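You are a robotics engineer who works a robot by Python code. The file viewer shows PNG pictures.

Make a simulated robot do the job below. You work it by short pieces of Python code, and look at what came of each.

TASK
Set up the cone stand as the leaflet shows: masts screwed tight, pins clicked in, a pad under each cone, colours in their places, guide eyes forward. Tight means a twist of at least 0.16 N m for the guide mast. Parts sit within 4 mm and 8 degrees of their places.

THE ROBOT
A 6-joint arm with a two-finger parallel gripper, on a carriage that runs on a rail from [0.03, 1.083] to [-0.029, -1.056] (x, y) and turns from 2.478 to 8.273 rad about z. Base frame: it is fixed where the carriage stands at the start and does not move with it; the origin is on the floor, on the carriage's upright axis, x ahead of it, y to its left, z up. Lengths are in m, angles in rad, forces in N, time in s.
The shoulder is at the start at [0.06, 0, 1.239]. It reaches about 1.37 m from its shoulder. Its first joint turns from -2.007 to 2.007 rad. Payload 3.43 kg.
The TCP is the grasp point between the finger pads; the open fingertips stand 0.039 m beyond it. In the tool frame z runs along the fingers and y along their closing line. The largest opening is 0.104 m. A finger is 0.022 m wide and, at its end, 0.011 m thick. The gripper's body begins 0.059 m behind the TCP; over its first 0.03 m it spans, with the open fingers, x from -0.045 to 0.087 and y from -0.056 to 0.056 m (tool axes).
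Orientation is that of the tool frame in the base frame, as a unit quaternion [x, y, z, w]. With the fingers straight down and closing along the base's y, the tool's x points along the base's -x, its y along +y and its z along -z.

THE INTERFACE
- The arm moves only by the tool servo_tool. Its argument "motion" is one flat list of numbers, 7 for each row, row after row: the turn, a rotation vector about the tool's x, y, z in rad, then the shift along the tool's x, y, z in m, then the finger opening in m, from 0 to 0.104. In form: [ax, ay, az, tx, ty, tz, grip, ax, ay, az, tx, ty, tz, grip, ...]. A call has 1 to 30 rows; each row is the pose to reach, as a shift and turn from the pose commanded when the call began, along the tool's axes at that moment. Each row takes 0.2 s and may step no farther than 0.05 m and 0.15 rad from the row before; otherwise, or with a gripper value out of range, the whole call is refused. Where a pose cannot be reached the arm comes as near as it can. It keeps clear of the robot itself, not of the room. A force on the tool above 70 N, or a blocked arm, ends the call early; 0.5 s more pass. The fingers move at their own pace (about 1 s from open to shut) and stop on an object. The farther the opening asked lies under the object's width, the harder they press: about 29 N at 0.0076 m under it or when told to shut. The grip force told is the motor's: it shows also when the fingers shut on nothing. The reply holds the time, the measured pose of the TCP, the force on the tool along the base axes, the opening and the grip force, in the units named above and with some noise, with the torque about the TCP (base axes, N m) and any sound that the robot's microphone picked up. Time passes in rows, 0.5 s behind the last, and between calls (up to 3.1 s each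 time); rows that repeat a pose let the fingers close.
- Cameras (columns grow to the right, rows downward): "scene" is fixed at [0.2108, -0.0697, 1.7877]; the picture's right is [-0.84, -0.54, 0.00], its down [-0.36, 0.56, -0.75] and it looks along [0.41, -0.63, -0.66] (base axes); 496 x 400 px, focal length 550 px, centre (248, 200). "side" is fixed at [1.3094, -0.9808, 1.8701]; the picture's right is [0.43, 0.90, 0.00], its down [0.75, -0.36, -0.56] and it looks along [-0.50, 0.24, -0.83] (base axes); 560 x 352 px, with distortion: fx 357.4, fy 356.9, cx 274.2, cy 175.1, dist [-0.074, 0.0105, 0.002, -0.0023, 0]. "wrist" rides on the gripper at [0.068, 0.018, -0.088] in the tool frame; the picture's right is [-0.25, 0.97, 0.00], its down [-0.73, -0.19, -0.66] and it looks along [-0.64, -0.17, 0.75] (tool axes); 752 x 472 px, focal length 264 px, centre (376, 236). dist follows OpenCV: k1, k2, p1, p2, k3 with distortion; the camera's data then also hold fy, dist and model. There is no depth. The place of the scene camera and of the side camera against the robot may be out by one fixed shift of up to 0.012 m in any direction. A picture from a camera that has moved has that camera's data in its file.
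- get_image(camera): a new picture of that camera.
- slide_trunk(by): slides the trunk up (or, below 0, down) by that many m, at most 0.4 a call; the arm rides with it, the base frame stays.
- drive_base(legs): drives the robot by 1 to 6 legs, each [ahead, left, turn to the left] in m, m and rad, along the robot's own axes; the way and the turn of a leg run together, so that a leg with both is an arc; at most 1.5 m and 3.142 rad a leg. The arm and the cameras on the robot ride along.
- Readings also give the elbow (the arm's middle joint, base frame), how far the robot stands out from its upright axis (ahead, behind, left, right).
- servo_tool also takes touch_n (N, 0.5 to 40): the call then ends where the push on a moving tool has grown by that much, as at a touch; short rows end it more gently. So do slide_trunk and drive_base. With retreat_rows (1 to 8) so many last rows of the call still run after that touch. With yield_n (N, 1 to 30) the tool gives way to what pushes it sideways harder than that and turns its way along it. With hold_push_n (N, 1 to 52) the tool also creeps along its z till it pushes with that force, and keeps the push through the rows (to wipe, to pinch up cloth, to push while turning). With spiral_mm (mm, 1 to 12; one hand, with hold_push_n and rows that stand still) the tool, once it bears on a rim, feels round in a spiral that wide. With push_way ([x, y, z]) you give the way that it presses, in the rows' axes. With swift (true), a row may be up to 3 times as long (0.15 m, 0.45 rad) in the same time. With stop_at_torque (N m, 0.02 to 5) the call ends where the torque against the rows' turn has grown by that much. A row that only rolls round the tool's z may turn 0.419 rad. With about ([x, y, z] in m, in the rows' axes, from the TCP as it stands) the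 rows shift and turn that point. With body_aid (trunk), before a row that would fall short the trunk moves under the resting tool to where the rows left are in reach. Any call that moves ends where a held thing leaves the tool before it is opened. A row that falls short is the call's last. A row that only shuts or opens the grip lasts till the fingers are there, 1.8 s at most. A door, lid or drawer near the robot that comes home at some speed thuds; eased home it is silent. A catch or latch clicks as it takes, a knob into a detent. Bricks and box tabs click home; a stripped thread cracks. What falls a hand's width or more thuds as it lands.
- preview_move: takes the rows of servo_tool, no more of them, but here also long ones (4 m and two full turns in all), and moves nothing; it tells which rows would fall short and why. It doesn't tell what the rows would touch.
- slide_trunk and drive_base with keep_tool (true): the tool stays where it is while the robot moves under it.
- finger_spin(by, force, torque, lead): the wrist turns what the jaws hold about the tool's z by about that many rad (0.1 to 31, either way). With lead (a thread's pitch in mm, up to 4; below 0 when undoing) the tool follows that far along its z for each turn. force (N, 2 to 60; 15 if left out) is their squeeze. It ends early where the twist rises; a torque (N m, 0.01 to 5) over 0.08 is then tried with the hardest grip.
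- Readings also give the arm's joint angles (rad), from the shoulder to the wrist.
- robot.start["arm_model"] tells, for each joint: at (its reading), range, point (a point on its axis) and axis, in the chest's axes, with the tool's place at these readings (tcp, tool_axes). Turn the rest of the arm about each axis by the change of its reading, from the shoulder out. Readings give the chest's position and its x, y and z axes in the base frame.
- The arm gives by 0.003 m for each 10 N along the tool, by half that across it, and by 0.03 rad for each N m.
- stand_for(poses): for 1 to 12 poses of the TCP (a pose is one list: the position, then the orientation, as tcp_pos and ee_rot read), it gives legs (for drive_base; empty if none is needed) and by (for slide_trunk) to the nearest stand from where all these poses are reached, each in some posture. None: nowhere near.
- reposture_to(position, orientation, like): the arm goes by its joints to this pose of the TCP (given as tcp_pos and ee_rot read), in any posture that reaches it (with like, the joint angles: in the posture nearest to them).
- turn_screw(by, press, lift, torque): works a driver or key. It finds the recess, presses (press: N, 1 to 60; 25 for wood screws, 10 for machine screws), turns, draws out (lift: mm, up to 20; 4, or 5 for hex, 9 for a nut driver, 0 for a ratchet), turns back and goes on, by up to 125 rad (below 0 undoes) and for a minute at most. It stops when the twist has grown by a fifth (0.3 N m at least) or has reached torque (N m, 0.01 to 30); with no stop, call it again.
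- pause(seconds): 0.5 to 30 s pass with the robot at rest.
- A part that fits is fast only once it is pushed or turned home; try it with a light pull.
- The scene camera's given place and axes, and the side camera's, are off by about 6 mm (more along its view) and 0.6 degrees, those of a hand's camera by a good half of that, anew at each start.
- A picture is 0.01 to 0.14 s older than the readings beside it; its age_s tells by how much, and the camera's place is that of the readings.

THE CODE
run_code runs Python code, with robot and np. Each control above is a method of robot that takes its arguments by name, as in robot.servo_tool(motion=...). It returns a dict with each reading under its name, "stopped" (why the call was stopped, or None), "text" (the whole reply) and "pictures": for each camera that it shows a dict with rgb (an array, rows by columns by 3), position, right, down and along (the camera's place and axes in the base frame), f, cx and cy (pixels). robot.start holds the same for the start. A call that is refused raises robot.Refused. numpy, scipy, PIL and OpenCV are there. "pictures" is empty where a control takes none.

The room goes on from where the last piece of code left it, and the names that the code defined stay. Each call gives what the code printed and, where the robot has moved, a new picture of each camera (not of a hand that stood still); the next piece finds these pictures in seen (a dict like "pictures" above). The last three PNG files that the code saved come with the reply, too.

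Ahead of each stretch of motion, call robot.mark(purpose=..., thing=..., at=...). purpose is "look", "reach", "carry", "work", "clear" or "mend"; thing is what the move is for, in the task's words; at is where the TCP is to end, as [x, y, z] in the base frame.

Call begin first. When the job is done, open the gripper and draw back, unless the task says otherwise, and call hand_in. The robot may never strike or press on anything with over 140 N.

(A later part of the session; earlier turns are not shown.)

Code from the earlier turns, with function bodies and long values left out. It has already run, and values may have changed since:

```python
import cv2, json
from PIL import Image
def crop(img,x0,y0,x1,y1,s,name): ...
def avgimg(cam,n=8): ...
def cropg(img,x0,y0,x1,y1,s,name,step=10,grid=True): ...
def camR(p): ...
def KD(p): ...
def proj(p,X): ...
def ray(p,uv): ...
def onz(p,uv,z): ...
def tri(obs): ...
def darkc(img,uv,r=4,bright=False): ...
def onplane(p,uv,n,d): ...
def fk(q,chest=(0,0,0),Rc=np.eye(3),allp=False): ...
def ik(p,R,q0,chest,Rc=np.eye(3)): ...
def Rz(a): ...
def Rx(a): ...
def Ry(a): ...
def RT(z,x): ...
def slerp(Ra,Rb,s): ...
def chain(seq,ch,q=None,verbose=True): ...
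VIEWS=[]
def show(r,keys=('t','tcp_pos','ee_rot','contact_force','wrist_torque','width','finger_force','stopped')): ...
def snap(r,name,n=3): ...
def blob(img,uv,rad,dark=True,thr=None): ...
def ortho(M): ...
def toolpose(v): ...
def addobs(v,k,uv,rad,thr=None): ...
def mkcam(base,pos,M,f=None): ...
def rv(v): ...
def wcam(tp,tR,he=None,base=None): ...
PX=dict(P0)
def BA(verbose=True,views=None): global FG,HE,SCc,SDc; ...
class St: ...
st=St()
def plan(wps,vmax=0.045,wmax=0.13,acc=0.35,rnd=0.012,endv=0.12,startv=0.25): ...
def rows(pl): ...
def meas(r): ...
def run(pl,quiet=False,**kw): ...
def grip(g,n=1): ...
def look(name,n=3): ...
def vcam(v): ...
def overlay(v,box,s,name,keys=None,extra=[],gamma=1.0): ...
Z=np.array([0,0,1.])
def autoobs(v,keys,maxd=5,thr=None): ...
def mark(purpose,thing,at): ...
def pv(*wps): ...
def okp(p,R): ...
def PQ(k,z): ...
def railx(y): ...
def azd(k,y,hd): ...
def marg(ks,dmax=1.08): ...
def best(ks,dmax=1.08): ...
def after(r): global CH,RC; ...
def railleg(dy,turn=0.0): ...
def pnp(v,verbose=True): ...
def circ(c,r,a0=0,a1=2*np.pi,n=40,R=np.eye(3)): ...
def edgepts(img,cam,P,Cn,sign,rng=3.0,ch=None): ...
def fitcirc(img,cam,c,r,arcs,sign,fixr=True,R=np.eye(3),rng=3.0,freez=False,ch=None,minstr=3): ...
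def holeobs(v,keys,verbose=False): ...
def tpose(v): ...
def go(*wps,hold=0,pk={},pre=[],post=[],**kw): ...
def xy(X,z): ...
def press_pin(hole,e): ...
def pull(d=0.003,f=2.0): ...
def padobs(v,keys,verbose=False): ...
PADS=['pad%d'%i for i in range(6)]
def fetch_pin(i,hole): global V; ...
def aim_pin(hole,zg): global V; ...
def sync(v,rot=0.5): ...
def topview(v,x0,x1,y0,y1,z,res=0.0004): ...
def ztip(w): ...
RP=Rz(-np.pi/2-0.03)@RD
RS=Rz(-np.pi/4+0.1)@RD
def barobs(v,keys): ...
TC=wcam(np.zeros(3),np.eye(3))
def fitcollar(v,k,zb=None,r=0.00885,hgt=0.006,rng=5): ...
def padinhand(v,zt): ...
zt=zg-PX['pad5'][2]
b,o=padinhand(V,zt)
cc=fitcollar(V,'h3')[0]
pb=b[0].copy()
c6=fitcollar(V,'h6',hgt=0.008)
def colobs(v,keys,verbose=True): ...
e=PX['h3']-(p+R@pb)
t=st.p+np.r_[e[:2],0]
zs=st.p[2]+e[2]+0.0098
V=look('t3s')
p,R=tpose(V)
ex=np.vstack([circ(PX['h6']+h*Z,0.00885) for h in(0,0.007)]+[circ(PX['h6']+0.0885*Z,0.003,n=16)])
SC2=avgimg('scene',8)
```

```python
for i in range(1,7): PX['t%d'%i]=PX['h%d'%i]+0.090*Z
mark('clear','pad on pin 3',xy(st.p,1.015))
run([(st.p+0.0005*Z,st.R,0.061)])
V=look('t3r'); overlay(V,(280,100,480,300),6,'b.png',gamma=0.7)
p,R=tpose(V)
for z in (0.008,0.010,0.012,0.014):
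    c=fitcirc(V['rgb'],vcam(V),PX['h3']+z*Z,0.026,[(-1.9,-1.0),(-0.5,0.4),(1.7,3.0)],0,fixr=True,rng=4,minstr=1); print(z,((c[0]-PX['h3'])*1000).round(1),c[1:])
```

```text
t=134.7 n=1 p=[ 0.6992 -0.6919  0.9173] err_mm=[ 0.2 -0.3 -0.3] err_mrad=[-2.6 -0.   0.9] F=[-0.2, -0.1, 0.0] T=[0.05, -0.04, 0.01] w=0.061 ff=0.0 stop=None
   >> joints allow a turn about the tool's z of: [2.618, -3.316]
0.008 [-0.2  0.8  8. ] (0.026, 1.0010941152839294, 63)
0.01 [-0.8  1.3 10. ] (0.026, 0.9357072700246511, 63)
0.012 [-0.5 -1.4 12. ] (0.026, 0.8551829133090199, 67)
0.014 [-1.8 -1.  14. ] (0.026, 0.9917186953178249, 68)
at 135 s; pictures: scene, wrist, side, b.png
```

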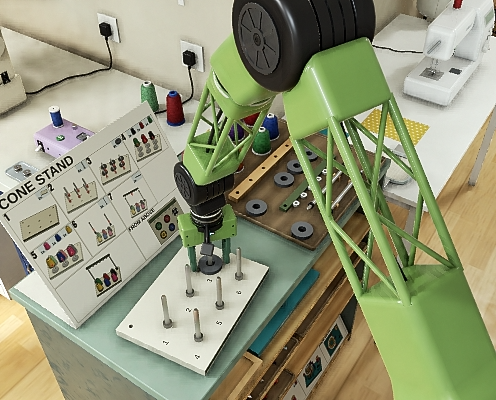

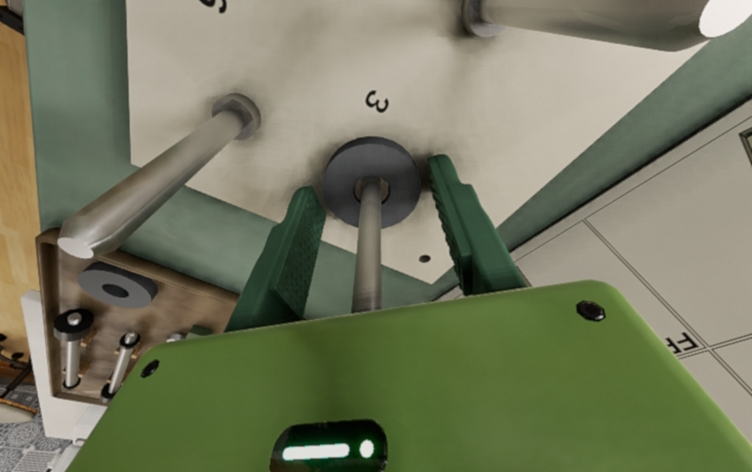

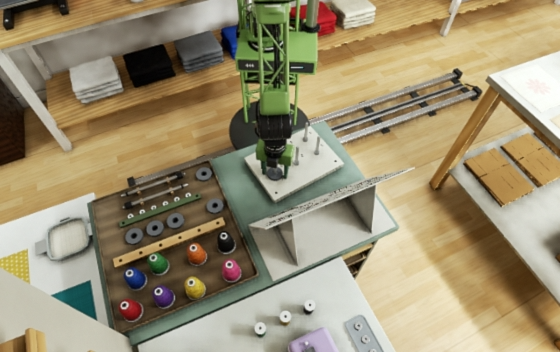

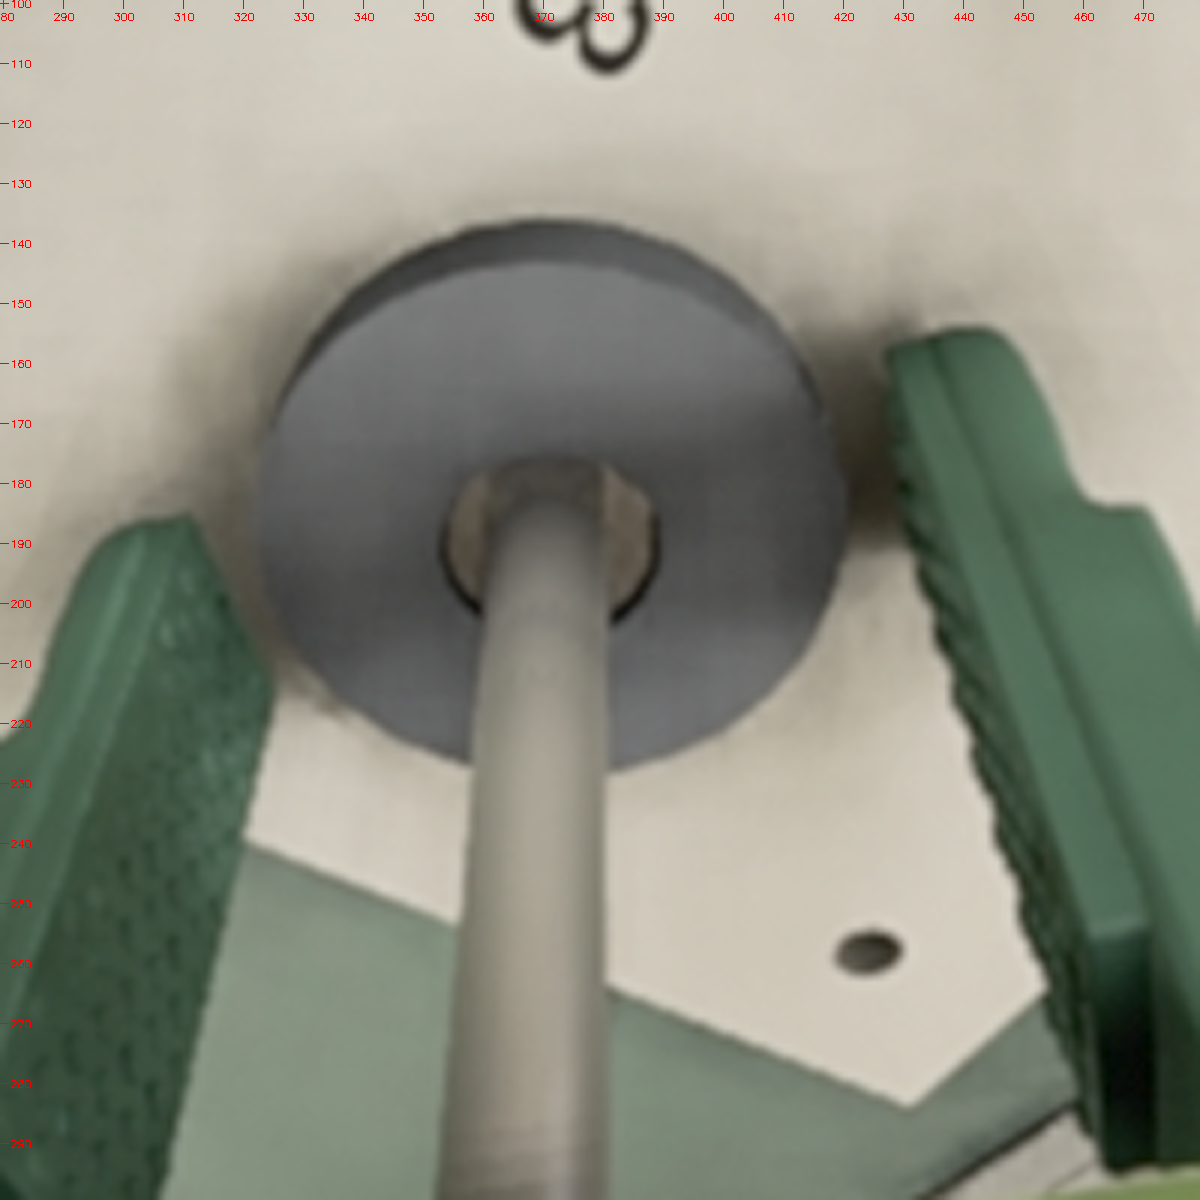

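```python
vb={v['name']:v for v in VIEWS}
def patch(v,c,half=0.009,res=0.0002):
    a=np.arange(-half,half+1e-9,res); Xg,Yg=np.meshgrid(a,a,indexing='ij')
    U=proj(vcam(v),np.c_[Xg.ravel()+c[0],Yg.ravel()+c[1],np.full(Xg.size,c[2])]).astype(np.float32)
    if U[:,0].min()<0 or U[:,0].max()>751 or U[:,1].min()<0 or U[:,1].max()>300: return None
    return cv2.remap(v['rgb'].astype(np.float32).mean(2),U[:,0].reshape(Xg.shape),U[:,1].reshape(Xg.shape),cv2.INTER_CUBIC)
TPL={}; cam=vcam(vb['h1h2']); zb=PX['h1'][2]
for i,uv,src in ((1,(414,101),'h1b'),(2,(301,145),'h1b'),(3,(210,182),'h1b'),(4,None,'h4h'),(5,(237,33),'h1h2'),(6,(129,91),'h1h2')):
    c=onz(cam,uv,zb) if uv else PX['d1']+PX['h4']-PX['h1']
    if i==1: src='h1h2'
    v=[x for x in VIEWS if x['name']==src][-1]; PX['d%d'%i]=c; TPL['d%d'%i]=patch(v,c,0.008); print(i,c-PX['h%d'%i])
Image.fromarray(cv2.resize(np.hstack(list(TPL.values())).clip(0,255).astype(np.uint8),None,fx=2,fy=2)).save('a.png')
def digobs(v,verbose=True):
    cam=vcam(v)
    for k,T in TPL.items():
        if (PX[k]-cam['position'])@cam['along']<0.03: continue
        P=patch(v,PX[k],0.012)
        if P is None: continue
        M=cv2.matchTemplate(P,T,cv2.TM_CCOEFF_NORMED); i,j=np.unravel_index(M.argmax(),M.shape)
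        d=np.array([i-(M.shape[0]-1)/2,j-(M.shape[1]-1)/2,0])*0.0002
        if M.max()>0.8:
            v['obs'][k]=proj(cam,PX[k]+d)[0]
            if verbose: print('  ',k,(d*1000).round(1),round(float(M.max()),2))
for nm in ('t3h','t3l','t3s'): print(nm); v=dict(vb[nm]); v['obs']={}; digobs(v)
def baseloc(name):
    global V
    V=look(name); digobs(V,False); holeobs(V,['mL','mR']); pnp(V); return tpose(V)
PADS.remove('pad5')
def fetch_pad(k,hole):
    global V,zt
    g=xy(PX[k],0.925)
    mark('reach','pad',xy(g,0.898))
    go((xy(st.p,1.028),st.R,0.061),(xy(0.25*st.p+0.75*g,1.01),slerp(RS,RP,0.85),0.06),(xy(g,0.965),RP,0.06),(g,RP,0.06),pk=dict(rnd=0.01))
    V=look(k+'h'); padobs(V,PADS); pnp(V); assert k in V['obs']; sync(V)
    g=xy(onz(vcam(V),V['obs'][k],PX[k][2]),0.898)
    go((xy(g,0.912),RP,0.06),(g,RP,0.06),pk=dict(rnd=0.003,vmax=0.012))
    grip(0.045); zt=st.mp[2]-PX[k][2]; PADS.remove(k)
    assert 0.049<st.r['width']<0.054
    h=xy(PX[hole],1.011)
    mark('carry','pad onto pin '+hole[1],xy(h,0.918))
    far=np.linalg.norm((h-st.p)[:2])
    go((xy(st.p,0.96),RP,None),(xy(st.p+(h-st.p)*min(0.4,0.13/far),1.028),slerp(RP,RS,0.35),None),(xy(h,1.03),RS,None),(h,RS,None),pk=dict(rnd=0.01))
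def aim_pad(hole):
    global pb
    p,R=baseloc(hole+'ph')
    b,o=padinhand(V,zt); pb=(b[0]+o[0])/2; print(b,o)
    c=fitcollar(V,hole,hgt=0.008); print('collar',((c[0]-PX[hole])*1000).round(1),c[1:])
    e=PX[hole]-(p+R@pb); print('err',(e*1000).round(1))
    overlay(V,(280,100,480,260),5,'b.png',extra=np.vstack([circ(PX[hole],0.00885),circ(p+R@pb,0.0094),circ(p+R@pb,0.026),circ(PX[hole]+0.09*Z,0.003,n=12)]),gamma=0.8)
    return e
fetch_pad('pad4','h6'); e=aim_pad('h6')
```

```text
1 [-0.0215  0.0343  0.    ]
2 [-0.0218  0.0339  0.    ]
3 [-0.021  0.034  0.   ]
4 [-0.0215  0.0343  0.    ]
5 [-0.0216  0.0339  0.    ]
6 [-0.0217  0.0335 -0.    ]
t3h
   d3 [-0.6 -0.6  0. ] 0.98
t3l
   d3 [0. 0. 0.] 0.96
t3s
   d3 [0. 0. 0.] 0.97
t=138.6 n=17 p=[ 0.7108 -1.1729  0.9247] err_mm=[-0.8  0.  -0.3] err_mrad=[ 1.4  2.8 -3.8] F=[0.3, 1.1, 0.1] T=[0.0, 0.03, 0.0] w=0.0599 ff=0.1 stop=None
   >> joints allow a turn about the tool's z of: [2.269, -3.665]
pnp ['pad3', 'pad4'] [-0.   1.1  0.7  0.1  0.   0.3] rms px 0.16
t=139.9 n=5 p=[ 0.7114 -1.1736  0.8982] err_mm=[-0.1 -0.8  0.2] err_mrad=[ 1.   1.9 -2.4] F=[0.4, 0.3, 1.4] T=[-0.02, -0.01, 0.01] w=0.0599 ff=0.0 stop=None
   >> joints allow a turn about the tool's z of: [2.269, -3.665]
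t=140.7 n=1 p=[ 0.7113 -1.1737  0.8982] err_mm=[-0.2 -0.9  0.2] err_mrad=[ 0.9  1.8 -2.4] F=[-0.9, 0.6, 0.3] T=[0.0, -0.01, 0.03] w=0.0519 ff=23.1 stop=None
   >> mean force: [0.2, -0.06, 0.03]
   >> joints allow a turn about the tool's z of: [2.269, -3.665]
t=144.4 n=16 p=[ 0.628  -0.6977  1.0102] err_mm=[-0.5 -0.5 -0.8] err_mrad=[ 0.9 -3.3 -0.9] F=[0.3, 0.7, -0.6] T=[-0.01, -0.03, 0.01] w=0.0519 ff=22.8 stop=None
   >> joints allow a turn about the tool's z of: [2.793, -3.142]
   mR [-15.6 -61.3   0. ] 69.18 0.1 3 False
pnp ['d3', 'd6'] [ 0.3 -0.2 -0.  -0.1 -0.1  0.3] rms px 0.22
(array([ 0.0008, -0.0003,  0.0238]), 0.0094, 0.6939499306842617, 24) (array([ 0.0008, -0.0002,  0.0238]), 0.026, 0.20929155313784828, 24)
collar [-0.1 -0.4  0. ] (0.171241255323652, 30)
err [   0.9    0.4 -106.3]
at 144 s; pictures: scene, wrist, side, a.png, b.png
```

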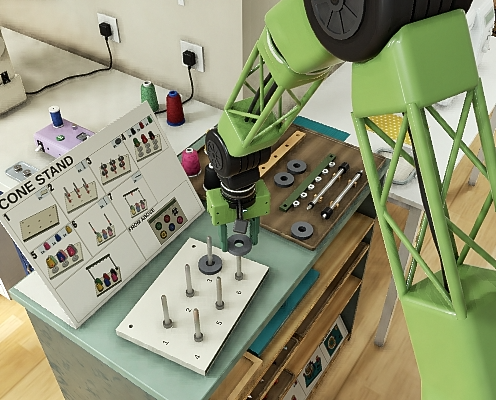

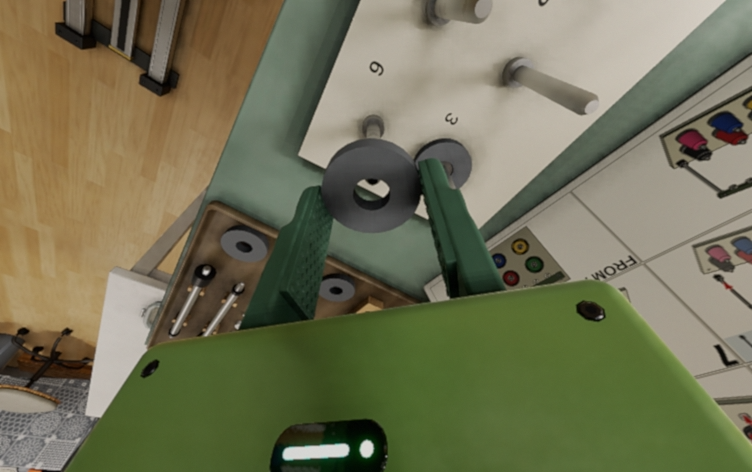

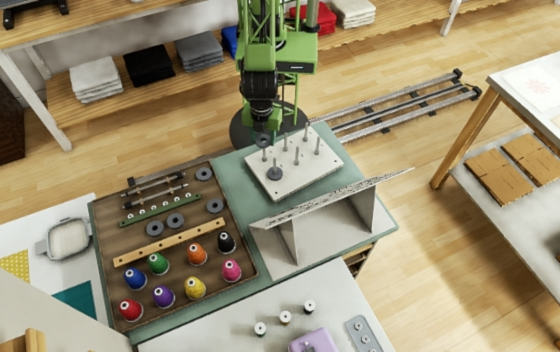

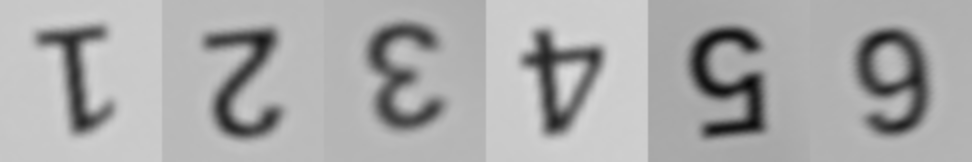

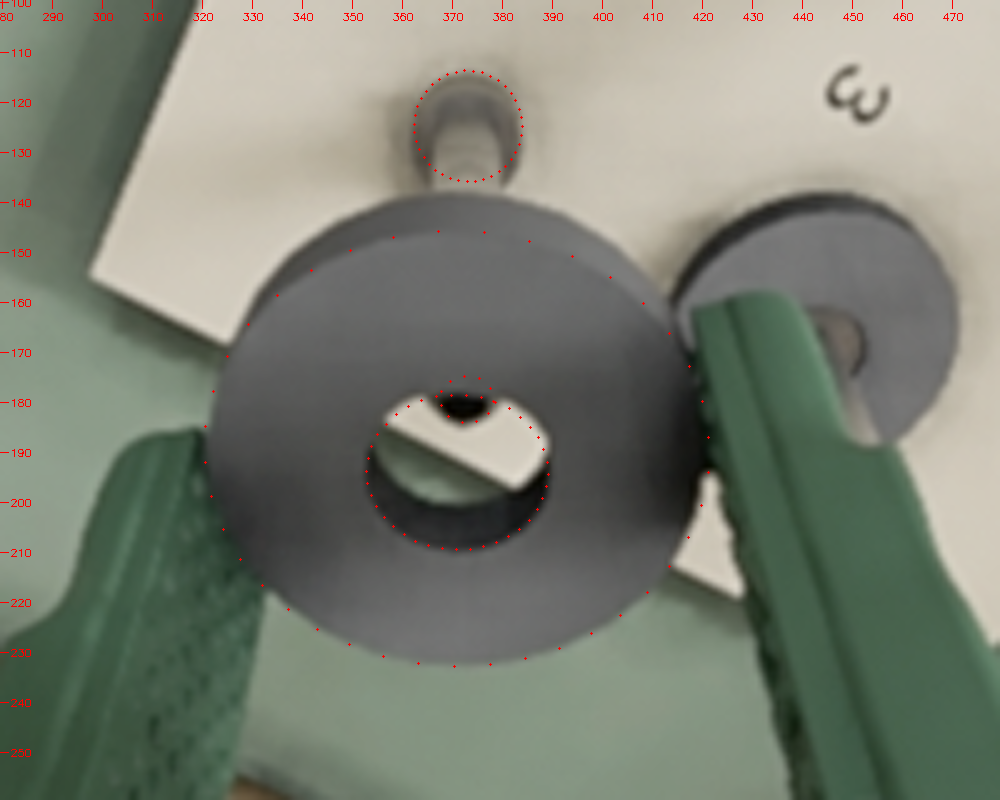

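```python
def seat_pad(hole,e):
    p,R=tpose(V); t=st.p+np.r_[e[:2],0]; zb=PX[hole][2]
    zl=st.p[2]-p[2]+zb+0.022+zt
    go((xy(t,st.p[2]-0.01),RS,None),(xy(t,zl),RS,None),pk=dict(vmax=0.025,rnd=0.002))
    p,R=baseloc(hole+'pl'); e=PX[hole]-(p+R@pb); print('err',(e*1000).round(1))
    t=st.p+np.r_[e[:2]*(0.8 if np.linalg.norm(e[:2])>0.0003 else 0),0]; zs=st.p[2]-p[2]+0.9178
    r=run([(xy(t,st.p[2]+(zs-st.p[2])*s),RS,st.g) for s in(0.2,0.5,0.8,1)],touch_n=3)
    p,R=baseloc(hole+'ps'); e=p+R@pb-PX[hole]; print('pad top over base',(e*1000).round(1))
    overlay(V,(300,120,450,250),5,'b.png',gamma=0.7)
    return e[2]<0.0162
def release_pad(hole):
    mark('clear','pad on pin '+hole[1],xy(st.p,1.015))
    grip(0.061)
    v=look(hole+'pr'); overlay(v,(300,120,450,250),5,'c.png',gamma=0.7)
if seat_pad('h6',e): release_pad('h6')
```

```text
t=145.9 n=6 p=[ 0.6288 -0.6986  0.9259] err_mm=[-0.7 -1.7 -0.8] err_mrad=[ 1.3 -3.5 -1.4] F=[-0.2, 0.2, -0.3] T=[0.02, 0.0, -0.03] w=0.0519 ff=23.3 stop=None
   >> joints allow a turn about the tool's z of: [2.793, -3.142]
   mR [-3.  -7.6  0. ] 15.32 0.78 10 False
pnp ['d3', 'd6'] [ 0.7 -0.2  0.4  0.  -0.1  0.3] rms px 0.12
err [ -0.3   1.3 -22.3]
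t=147.1 n=4 p=[ 0.6305 -0.6963  0.9228] err_mm=[ 1.3 -0.5  4.6] err_mrad=[ 1.3 -4.6 -0.7] F=[0.2, -0.4, 0.1] T=[-0.04, 0.02, 0.0] w=0.0519 ff=22.6 stop=stopped in row 4: the force on the tool changed by as much as was asked; the commanded pose now lies on the row's line, as far along as the tool got
   >> joints allow a turn about the tool's z of: [2.793, -3.142]
   >> stopped in row 4: the force on the tool changed by as much as was asked; the commanded pose now lies on the row's line, as far along as the tool got
   mR [0. 0. 0.] 3.7 nan 0 False
pnp ['d3', 'd6'] [-0.  -0.8 -0.  -0.1  0.2  0.7] rms px 0.28
pad top over base [ 1.3  0.4 18.8]
at 147 s; pictures: scene, wrist, side, b.png
```

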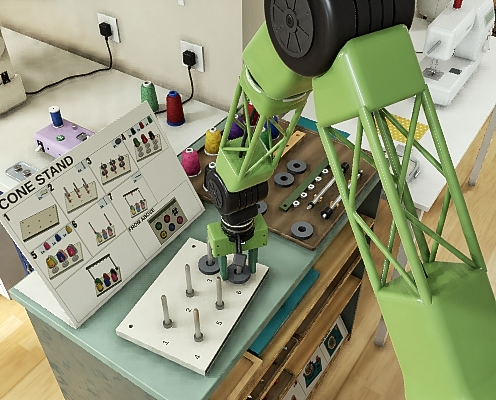

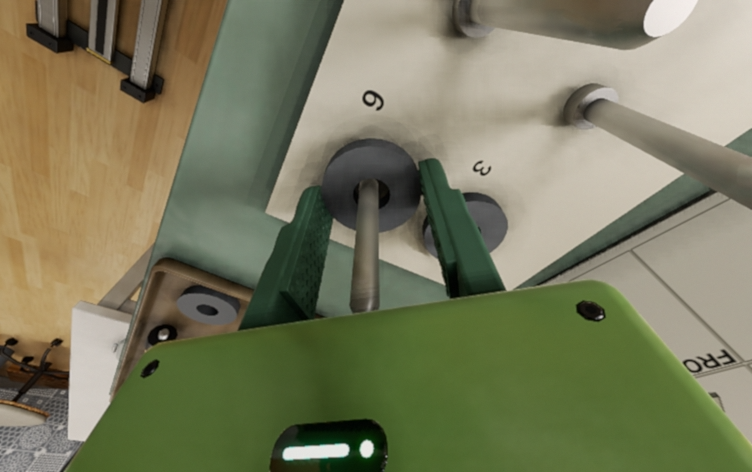

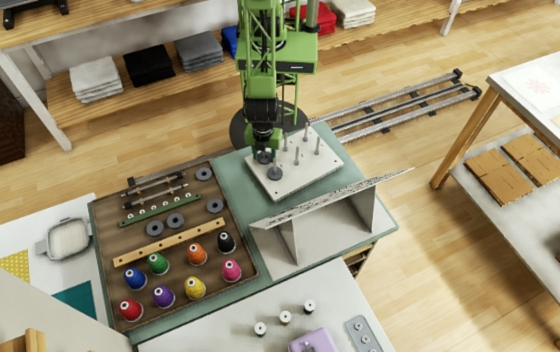

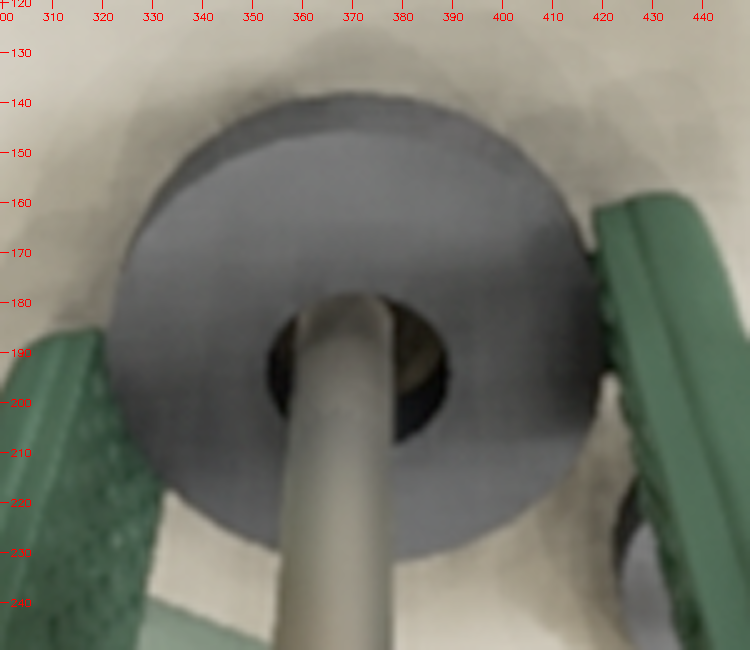

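```python
def slide_in(hole):
    p,R=tpose(V); e=PX[hole]-(p+R@pb); d=np.r_[e[:2],0]; p0=st.p.copy()
    mark('work','pad round the collar of pin '+hole[1],xy(PX[hole],0.918))
    r=run([(p0+d*s,st.R,st.g) for s in(0.3,0.6,0.9,0.9)],hold_push_n=2.5)
    p,R=baseloc(hole+'ps'); e=p+R@pb-PX[hole]; print('pad top over base',(e*1000).round(1))
    overlay(V,(300,120,450,250),5,'b.png',gamma=0.7)
    return e[2]<0.0162
if slide_in('h6'): release_pad('h6')
```

```text
t=148.0 n=4 p=[ 0.6301 -0.6965  0.9228] err_mm=[ 0.8  0.2 -0. ] err_mrad=[ 2.  -6.3 -0.9] F=[0.9, 1.8, 3.2] T=[0.02, -0.03, -0.04] w=0.0519 ff=22.3 stop=None
   >> joints allow a turn about the tool's z of: [2.793, -3.142]
   mR [0. 0. 0.] 3.7 nan 0 False
pnp ['d3', 'd6'] [-0.  -0.8 -0.  -0.1  0.2  0.7] rms px 0.28
pad top over base [ 1.   0.2 18.8]
at 148 s; pictures: scene, wrist, side, b.png
```

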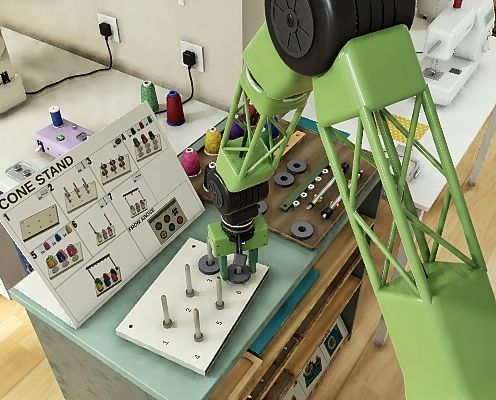

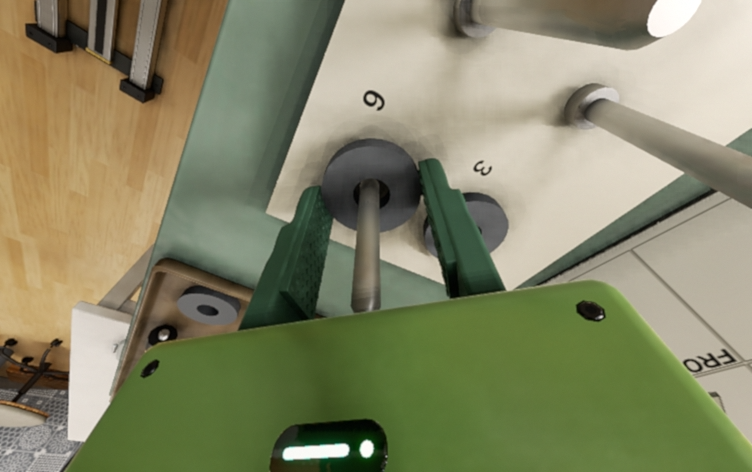

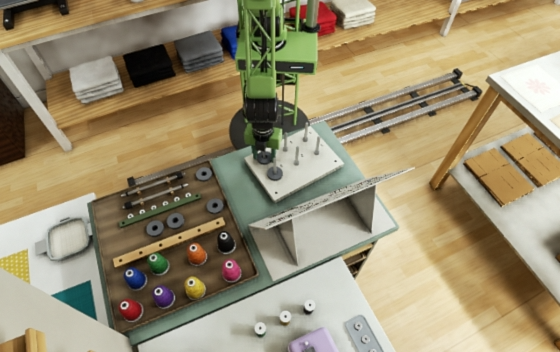

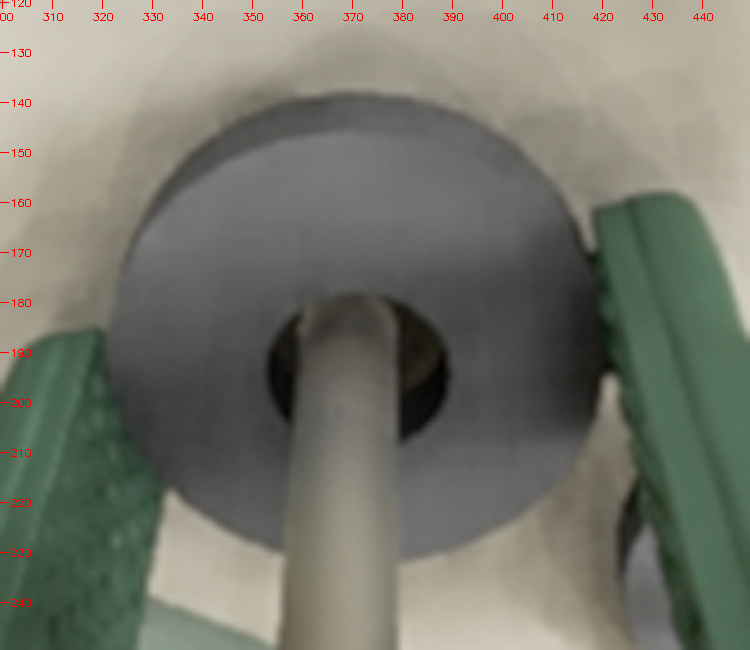

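```python
def spiral_pad(hole):
    mark('work','pad round the collar of pin '+hole[1],xy(PX[hole],0.918))
    r=run([(st.p,st.R,st.g)]*3,hold_push_n=4,spiral_mm=2); st.R=st.mR
    p,R=baseloc(hole+'ps'); e=p+R@pb-PX[hole]; print('pad top over base',(e*1000).round(1))
    overlay(V,(300,120,450,250),5,'b.png',gamma=0.7)
    return e[2]<0.0162
if spiral_pad('h6'): release_pad('h6')
```

```text
t=152.0 n=3 p=[ 0.6293 -0.6976  0.9139] err_mm=[-0.8 -1.1 -8.8] err_mrad=[-3.4  2.4 -1.6] F=[0.1, 0.9, 0.2] T=[0.01, 0.03, -0.01] w=0.0519 ff=22.9 stop=stopped in row 3: it sank and bears again, or is held from two sides; the commanded pose is now the measured one
   >> mean force: [0.38, 0.05, 2.32]
   >> joints allow a turn about the tool's z of: [2.793, -3.142]
   >> the tool went since the first touch: [-0.0005, 0.0001, -0.009]
   >> stopped in row 3: it sank and bears again, or is held from two sides; the commanded pose is now the measured one
pnp ['d3', 'd6'] [ 0.2  0.3 -0.   0.   0.1  0.7] rms px 0.29
pad top over base [ 0.1  0.1 10. ]
t=152.6 n=1 p=[ 0.6293 -0.6976  0.9139] err_mm=[-0.   0.1 -0. ] err_mrad=[ 0.  0. -0.] F=[-0.3, -0.5, 0.0] T=[0.04, 0.02, 0.03] w=0.0606 ff=0.0 stop=None
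   >> mean force: [0.11, 0.02, 0.12]
   >> joints allow a turn about the tool's z of: [2.793, -3.142]
at 153 s; pictures: scene, wrist, side, b.png, c.png
```

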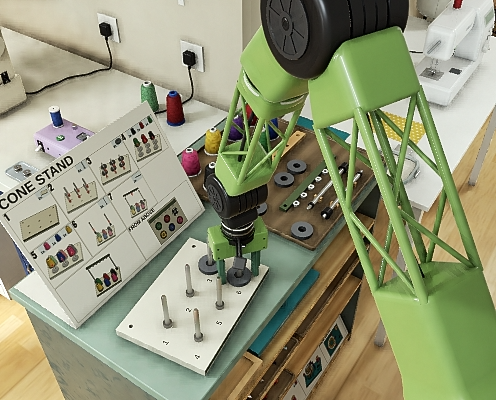

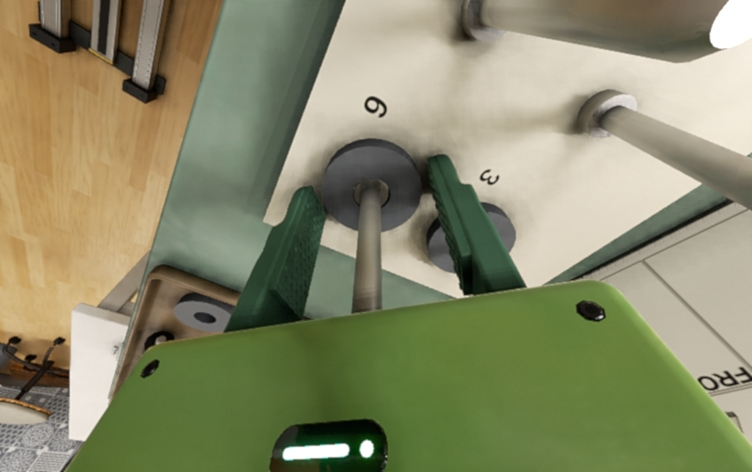

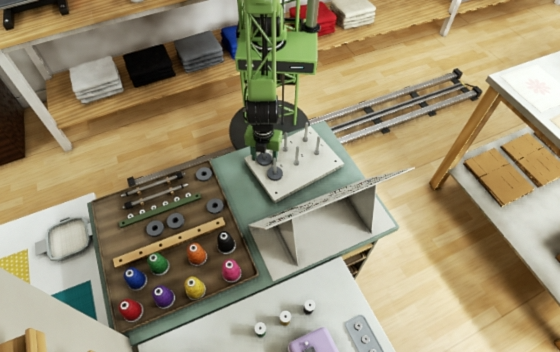

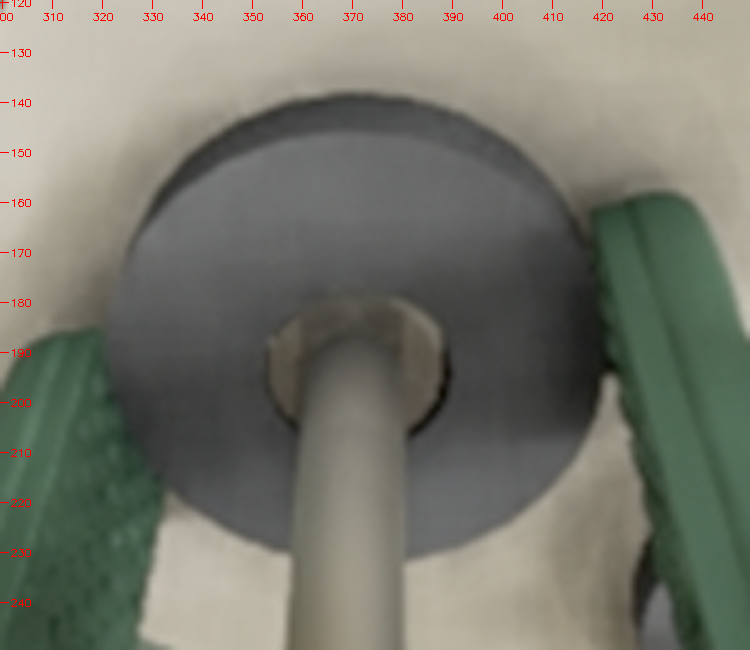

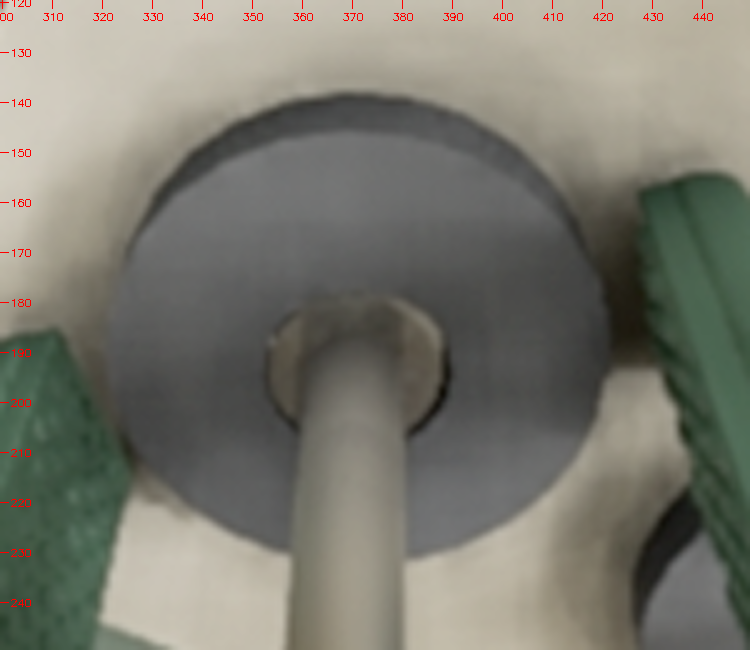

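```python
def seat_pad(hole,e):
    p,R=tpose(V); t=st.p+np.r_[e[:2],0]; zb=PX[hole][2]
    zl=st.p[2]-p[2]+zb+0.023+zt
    go((xy(t,st.p[2]-0.01),RS,None),(xy(t,zl),RS,None),pk=dict(vmax=0.025,rnd=0.002))
    p,R=baseloc(hole+'pl'); e=PX[hole]-(p+R@pb); print('err',(e*1000).round(1))
    n=np.linalg.norm(e[:2]); t=st.p+np.r_[e[:2]*max(0,n-0.0005)/n,0]; zs=st.p[2]+e[2]+0.0105
    r=run([(xy(t,st.p[2]+(zs-st.p[2])*s),RS,st.g) for s in(0.15,0.35,0.6,0.85,1)],touch_n=4)
    p,R=baseloc(hole+'ps'); e=p+R@pb-PX[hole]; print('pad top over base',(e*1000).round(1))
    overlay(V,(300,120,450,250),5,'b.png',gamma=0.7)
    return e[2]<0.014
def do_pad(k,hole):
    fetch_pad(k,hole); e=aim_pad(hole)
    assert np.linalg.norm(e[:2])<0.005
    if seat_pad(hole,e) or spiral_pad(hole): release_pad(hole)
    else: raise RuntimeError('not seated')
do_pad('pad3','h2')
```

```text
t=156.3 n=16 p=[ 0.7159 -1.1076  0.9241] err_mm=[ 2.5  0.  -0.9] err_mrad=[ 1.9 -6.6  1.7] F=[0.4, 0.3, -0.4] T=[-0.03, -0.01, -0.02] w=0.06 ff=0.0 stop=None
   >> joints allow a turn about the tool's z of: [2.094, -3.665]
pnp ['pad2', 'pad3'] [-0.3  0.5 -0.4  0.1  0.1  0.2] rms px 0.09
t=157.5 n=5 p=[ 0.7111 -1.1084  0.8997] err_mm=[-2.2 -0.7  1.7] err_mrad=[-3.7  3.3  2.1] F=[-0.6, -0.2, 0.3] T=[0.0, 0.03, 0.0] w=0.06 ff=0.1 stop=None
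   >> joints allow a turn about the tool's z of: [2.094, -3.665]
t=158.3 n=1 p=[ 0.7114 -1.1089  0.9   ] err_mm=[-1.9 -1.2  2. ] err_mrad=[-3.9  3.2  2. ] F=[0.3, -0.7, 0.1] T=[0.0, 0.01, 0.02] w=0.0521 ff=22.5 stop=None
   >> mean force: [0.4, 0.12, -0.32]
   >> joints allow a turn about the tool's z of: [2.094, -3.665]
t=162.1 n=16 p=[ 0.6878 -0.6064  1.0116] err_mm=[-1.5 -1.   0.6] err_mrad=[3.6 1.1 0.9] F=[-0.6, -0.1, -0.4] T=[-0.04, 0.05, 0.0] w=0.0521 ff=22.9 stop=None
   >> joints allow a turn about the tool's z of: [2.618, -3.316]
pnp ['d2', 'mR'] [-0.1  1.2 -0.1  0.3  0.  -0.4] rms px 0.11
(array([ 0.0004, -0.0004,  0.0255]), 0.0094, 0.6968159667686304, 24) (array([ 0.0006, -0.0003,  0.0255]), 0.026, 0.15289990514332688, 24)
collar [ 0.1 -0.2  0. ] (0.16252150937329432, 30)
err [   2.2   -0.3 -105.8]
t=163.8 n=6 p=[ 0.6886 -0.6075  0.9301] err_mm=[-2.9 -1.8  1.9] err_mrad=[2.6 0.4 0.5] F=[0.6, 0.2, 0.1] T=[-0.01, -0.05, -0.03] w=0.0521 ff=22.3 stop=None
   >> joints allow a turn about the tool's z of: [2.618, -3.316]
pnp ['d2'] [ 0.6  1.2 -0.   0.1 -0.1 -0.1] rms px 0.06
err [  0.8   0.9 -24.3]
t=165.1 n=5 p=[ 0.69   -0.6064  0.9142] err_mm=[-2.  -1.2 -0.1] err_mrad=[ 3.5  0.7 -0.1] F=[-0.4, 0.8, 1.2] T=[0.0, 0.03, 0.01] w=0.0521 ff=22.6 stop=None
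   >> joints allow a turn about the tool's z of: [2.618, -3.316]
pnp ['d2'] [ 0.2  0.8 -0.1  0.1 -0.  -0.1] rms px 0.04
pad top over base [ 0.2 -0.1  8.5]
t=165.7 n=1 p=[ 0.6899 -0.6063  0.9144] err_mm=[-2.1 -1.1  0. ] err_mrad=[3.5 0.8 0. ] F=[-0.2, 0.4, -0.6] T=[0.0, 0.02, 0.0] w=0.0607 ff=0.0 stop=None
   >> mean force: [-0.27, 0.0, -0.15]
   >> joints allow a turn about the tool's z of: [2.618, -3.316]
at 166 s; pictures: scene, wrist, side, b.png, c.png
```

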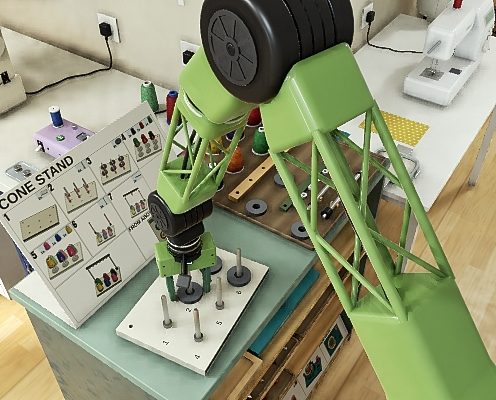

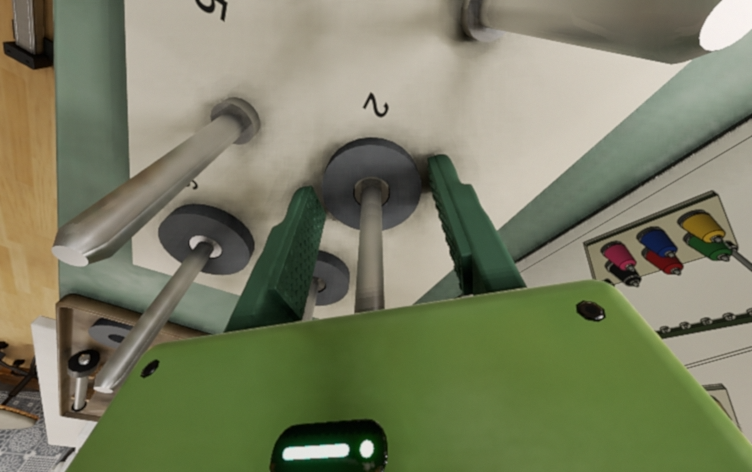

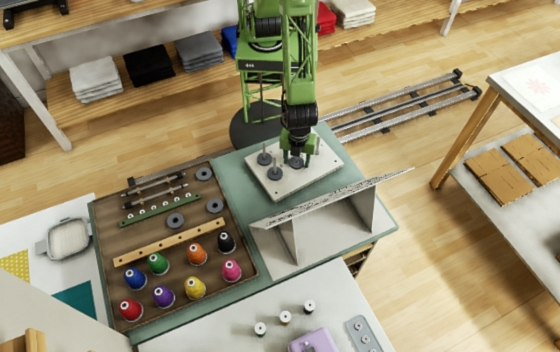

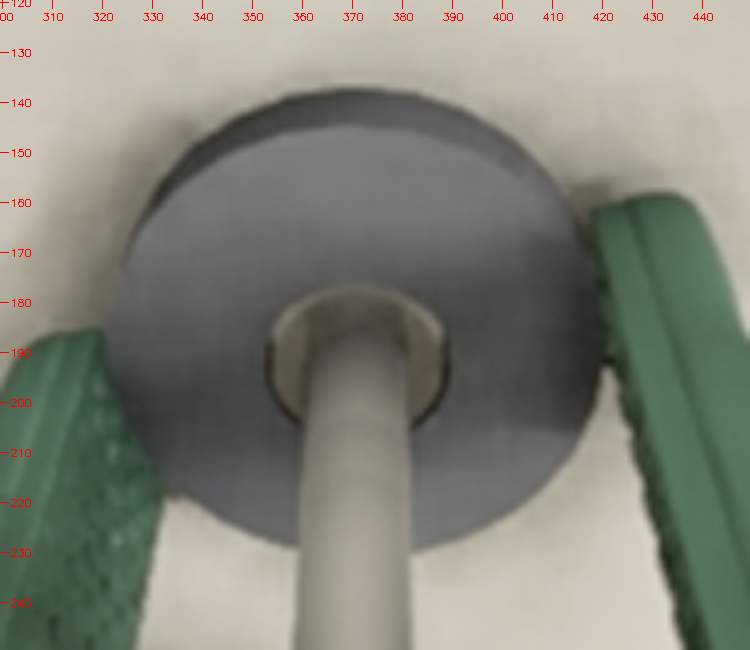

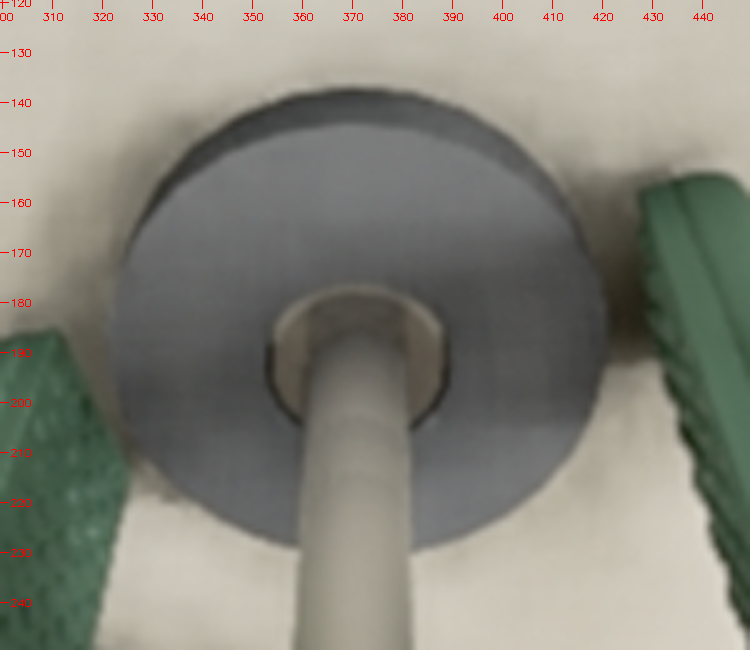

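```python
do_pad('pad2','h5')
```

```text
t=169.4 n=16 p=[ 0.7126 -1.0437  0.926 ] err_mm=[-2.6 -1.2  1. ] err_mrad=[4.7 4.3 1.9] F=[-0.3, 0.4, -0.1] T=[0.0, 0.01, 0.0] w=0.06 ff=0.1 stop=None
   >> joints allow a turn about the tool's z of: [2.094, -3.84]
pnp ['pad2'] [ 0.4  0.9 -0.3  0.1 -0.1  0. ] rms px 0.07
t=170.6 n=5 p=[ 0.716  -1.0436  0.8974] err_mm=[ 0.8 -1.  -0.6] err_mrad=[-2.8 -1.8  1.3] F=[0.0, 0.3, -0.3] T=[0.0, -0.01, 0.02] w=0.06 ff=0.1 stop=None
   >> joints allow a turn about the tool's z of: [2.094, -3.84]
t=171.3 n=1 p=[ 0.7161 -1.0435  0.8978] err_mm=[ 1.  -0.9 -0.2] err_mrad=[-2.6 -3.8  1.3] F=[0.2, 0.1, 2.6] T=[-0.01, -0.06, 0.0] w=0.0521 ff=22.7 stop=None
   >> mean force: [-0.1, -0.31, 0.48]
   >> joints allow a turn about the tool's z of: [2.094, -3.84]
t=174.7 n=15 p=[ 0.6204 -0.6103  1.0127] err_mm=[0.7 2.4 1.7] err_mrad=[-2.6  1.2 -3.8] F=[-0.4, 0.0, -0.3] T=[-0.04, 0.0, 0.02] w=0.0521 ff=23.0 stop=None
   >> joints allow a turn about the tool's z of: [2.618, -3.316]
pnp ['d2', 'd5', 'mL', 'mR'] [ 0.3  0.6  0.   0.1 -0.1  0.8] rms px 0.15
(array([ 0.0005, -0.0002,  0.0233]), 0.0094, 0.6754699705607621, 24) (array([ 0.0006, -0.0002,  0.0233]), 0.026, 0.3712955727243424, 23)
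collar [-0.2 -0.1  0. ] (0.15029176577432926, 30)
err [  -0.5   -3.1 -109.2]
t=176.3 n=6 p=[ 0.6196 -0.616   0.9249] err_mm=[ 0.4 -0.1  0.1] err_mrad=[-3.4  1.1 -6.4] F=[-0.6, 0.8, 0.0] T=[0.0, 0.01, 0.02] w=0.0521 ff=22.8 stop=None
   >> joints allow a turn about the tool's z of: [2.618, -3.316]
pnp ['d2', 'd3', 'd5'] [ 0.1  0.7 -0.3  0.1  0.2  1.4] rms px 0.21
err [  0.5   2.4 -21.1]
t=178.1 n=5 p=[ 0.6202 -0.614   0.9142] err_mm=[ 0.6 -0.  -0. ] err_mrad=[-1.6  1.1 -4.8] F=[-0.8, -0.1, 0.0] T=[0.02, 0.05, 0.02] w=0.0521 ff=22.8 stop=stopped in row 5: the force on the tool changed by as much as was asked; the commanded pose now lies on the row's line, as far along as the tool got
   >> joints allow a turn about the tool's z of: [2.618, -3.316]
   >> stopped in row 5: the force on the tool changed by as much as was asked; the commanded pose now lies on the row's line, as far along as the tool got
pnp ['d2', 'd3', 'd5'] [ 0.3  0.4 -0.6  0.1  0.2  0.5] rms px 0.14
pad top over base [ 0.2 -0.7 10.1]
t=178.7 n=1 p=[ 0.6212 -0.6149  0.9133] err_mm=[ 1.  -0.9 -0.9] err_mrad=[-1.7  0.5 -5.1] F=[0.5, 0.0, -0.8] T=[0.0, 0.01, -0.02] w=0.0607 ff=0.1 stop=None
   >> mean force: [0.09, 0.28, -0.07]
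   >> joints allow a turn about the tool's z of: [2.618, -3.316]
at 179 s; pictures: scene, wrist, side, b.png, c.png
```

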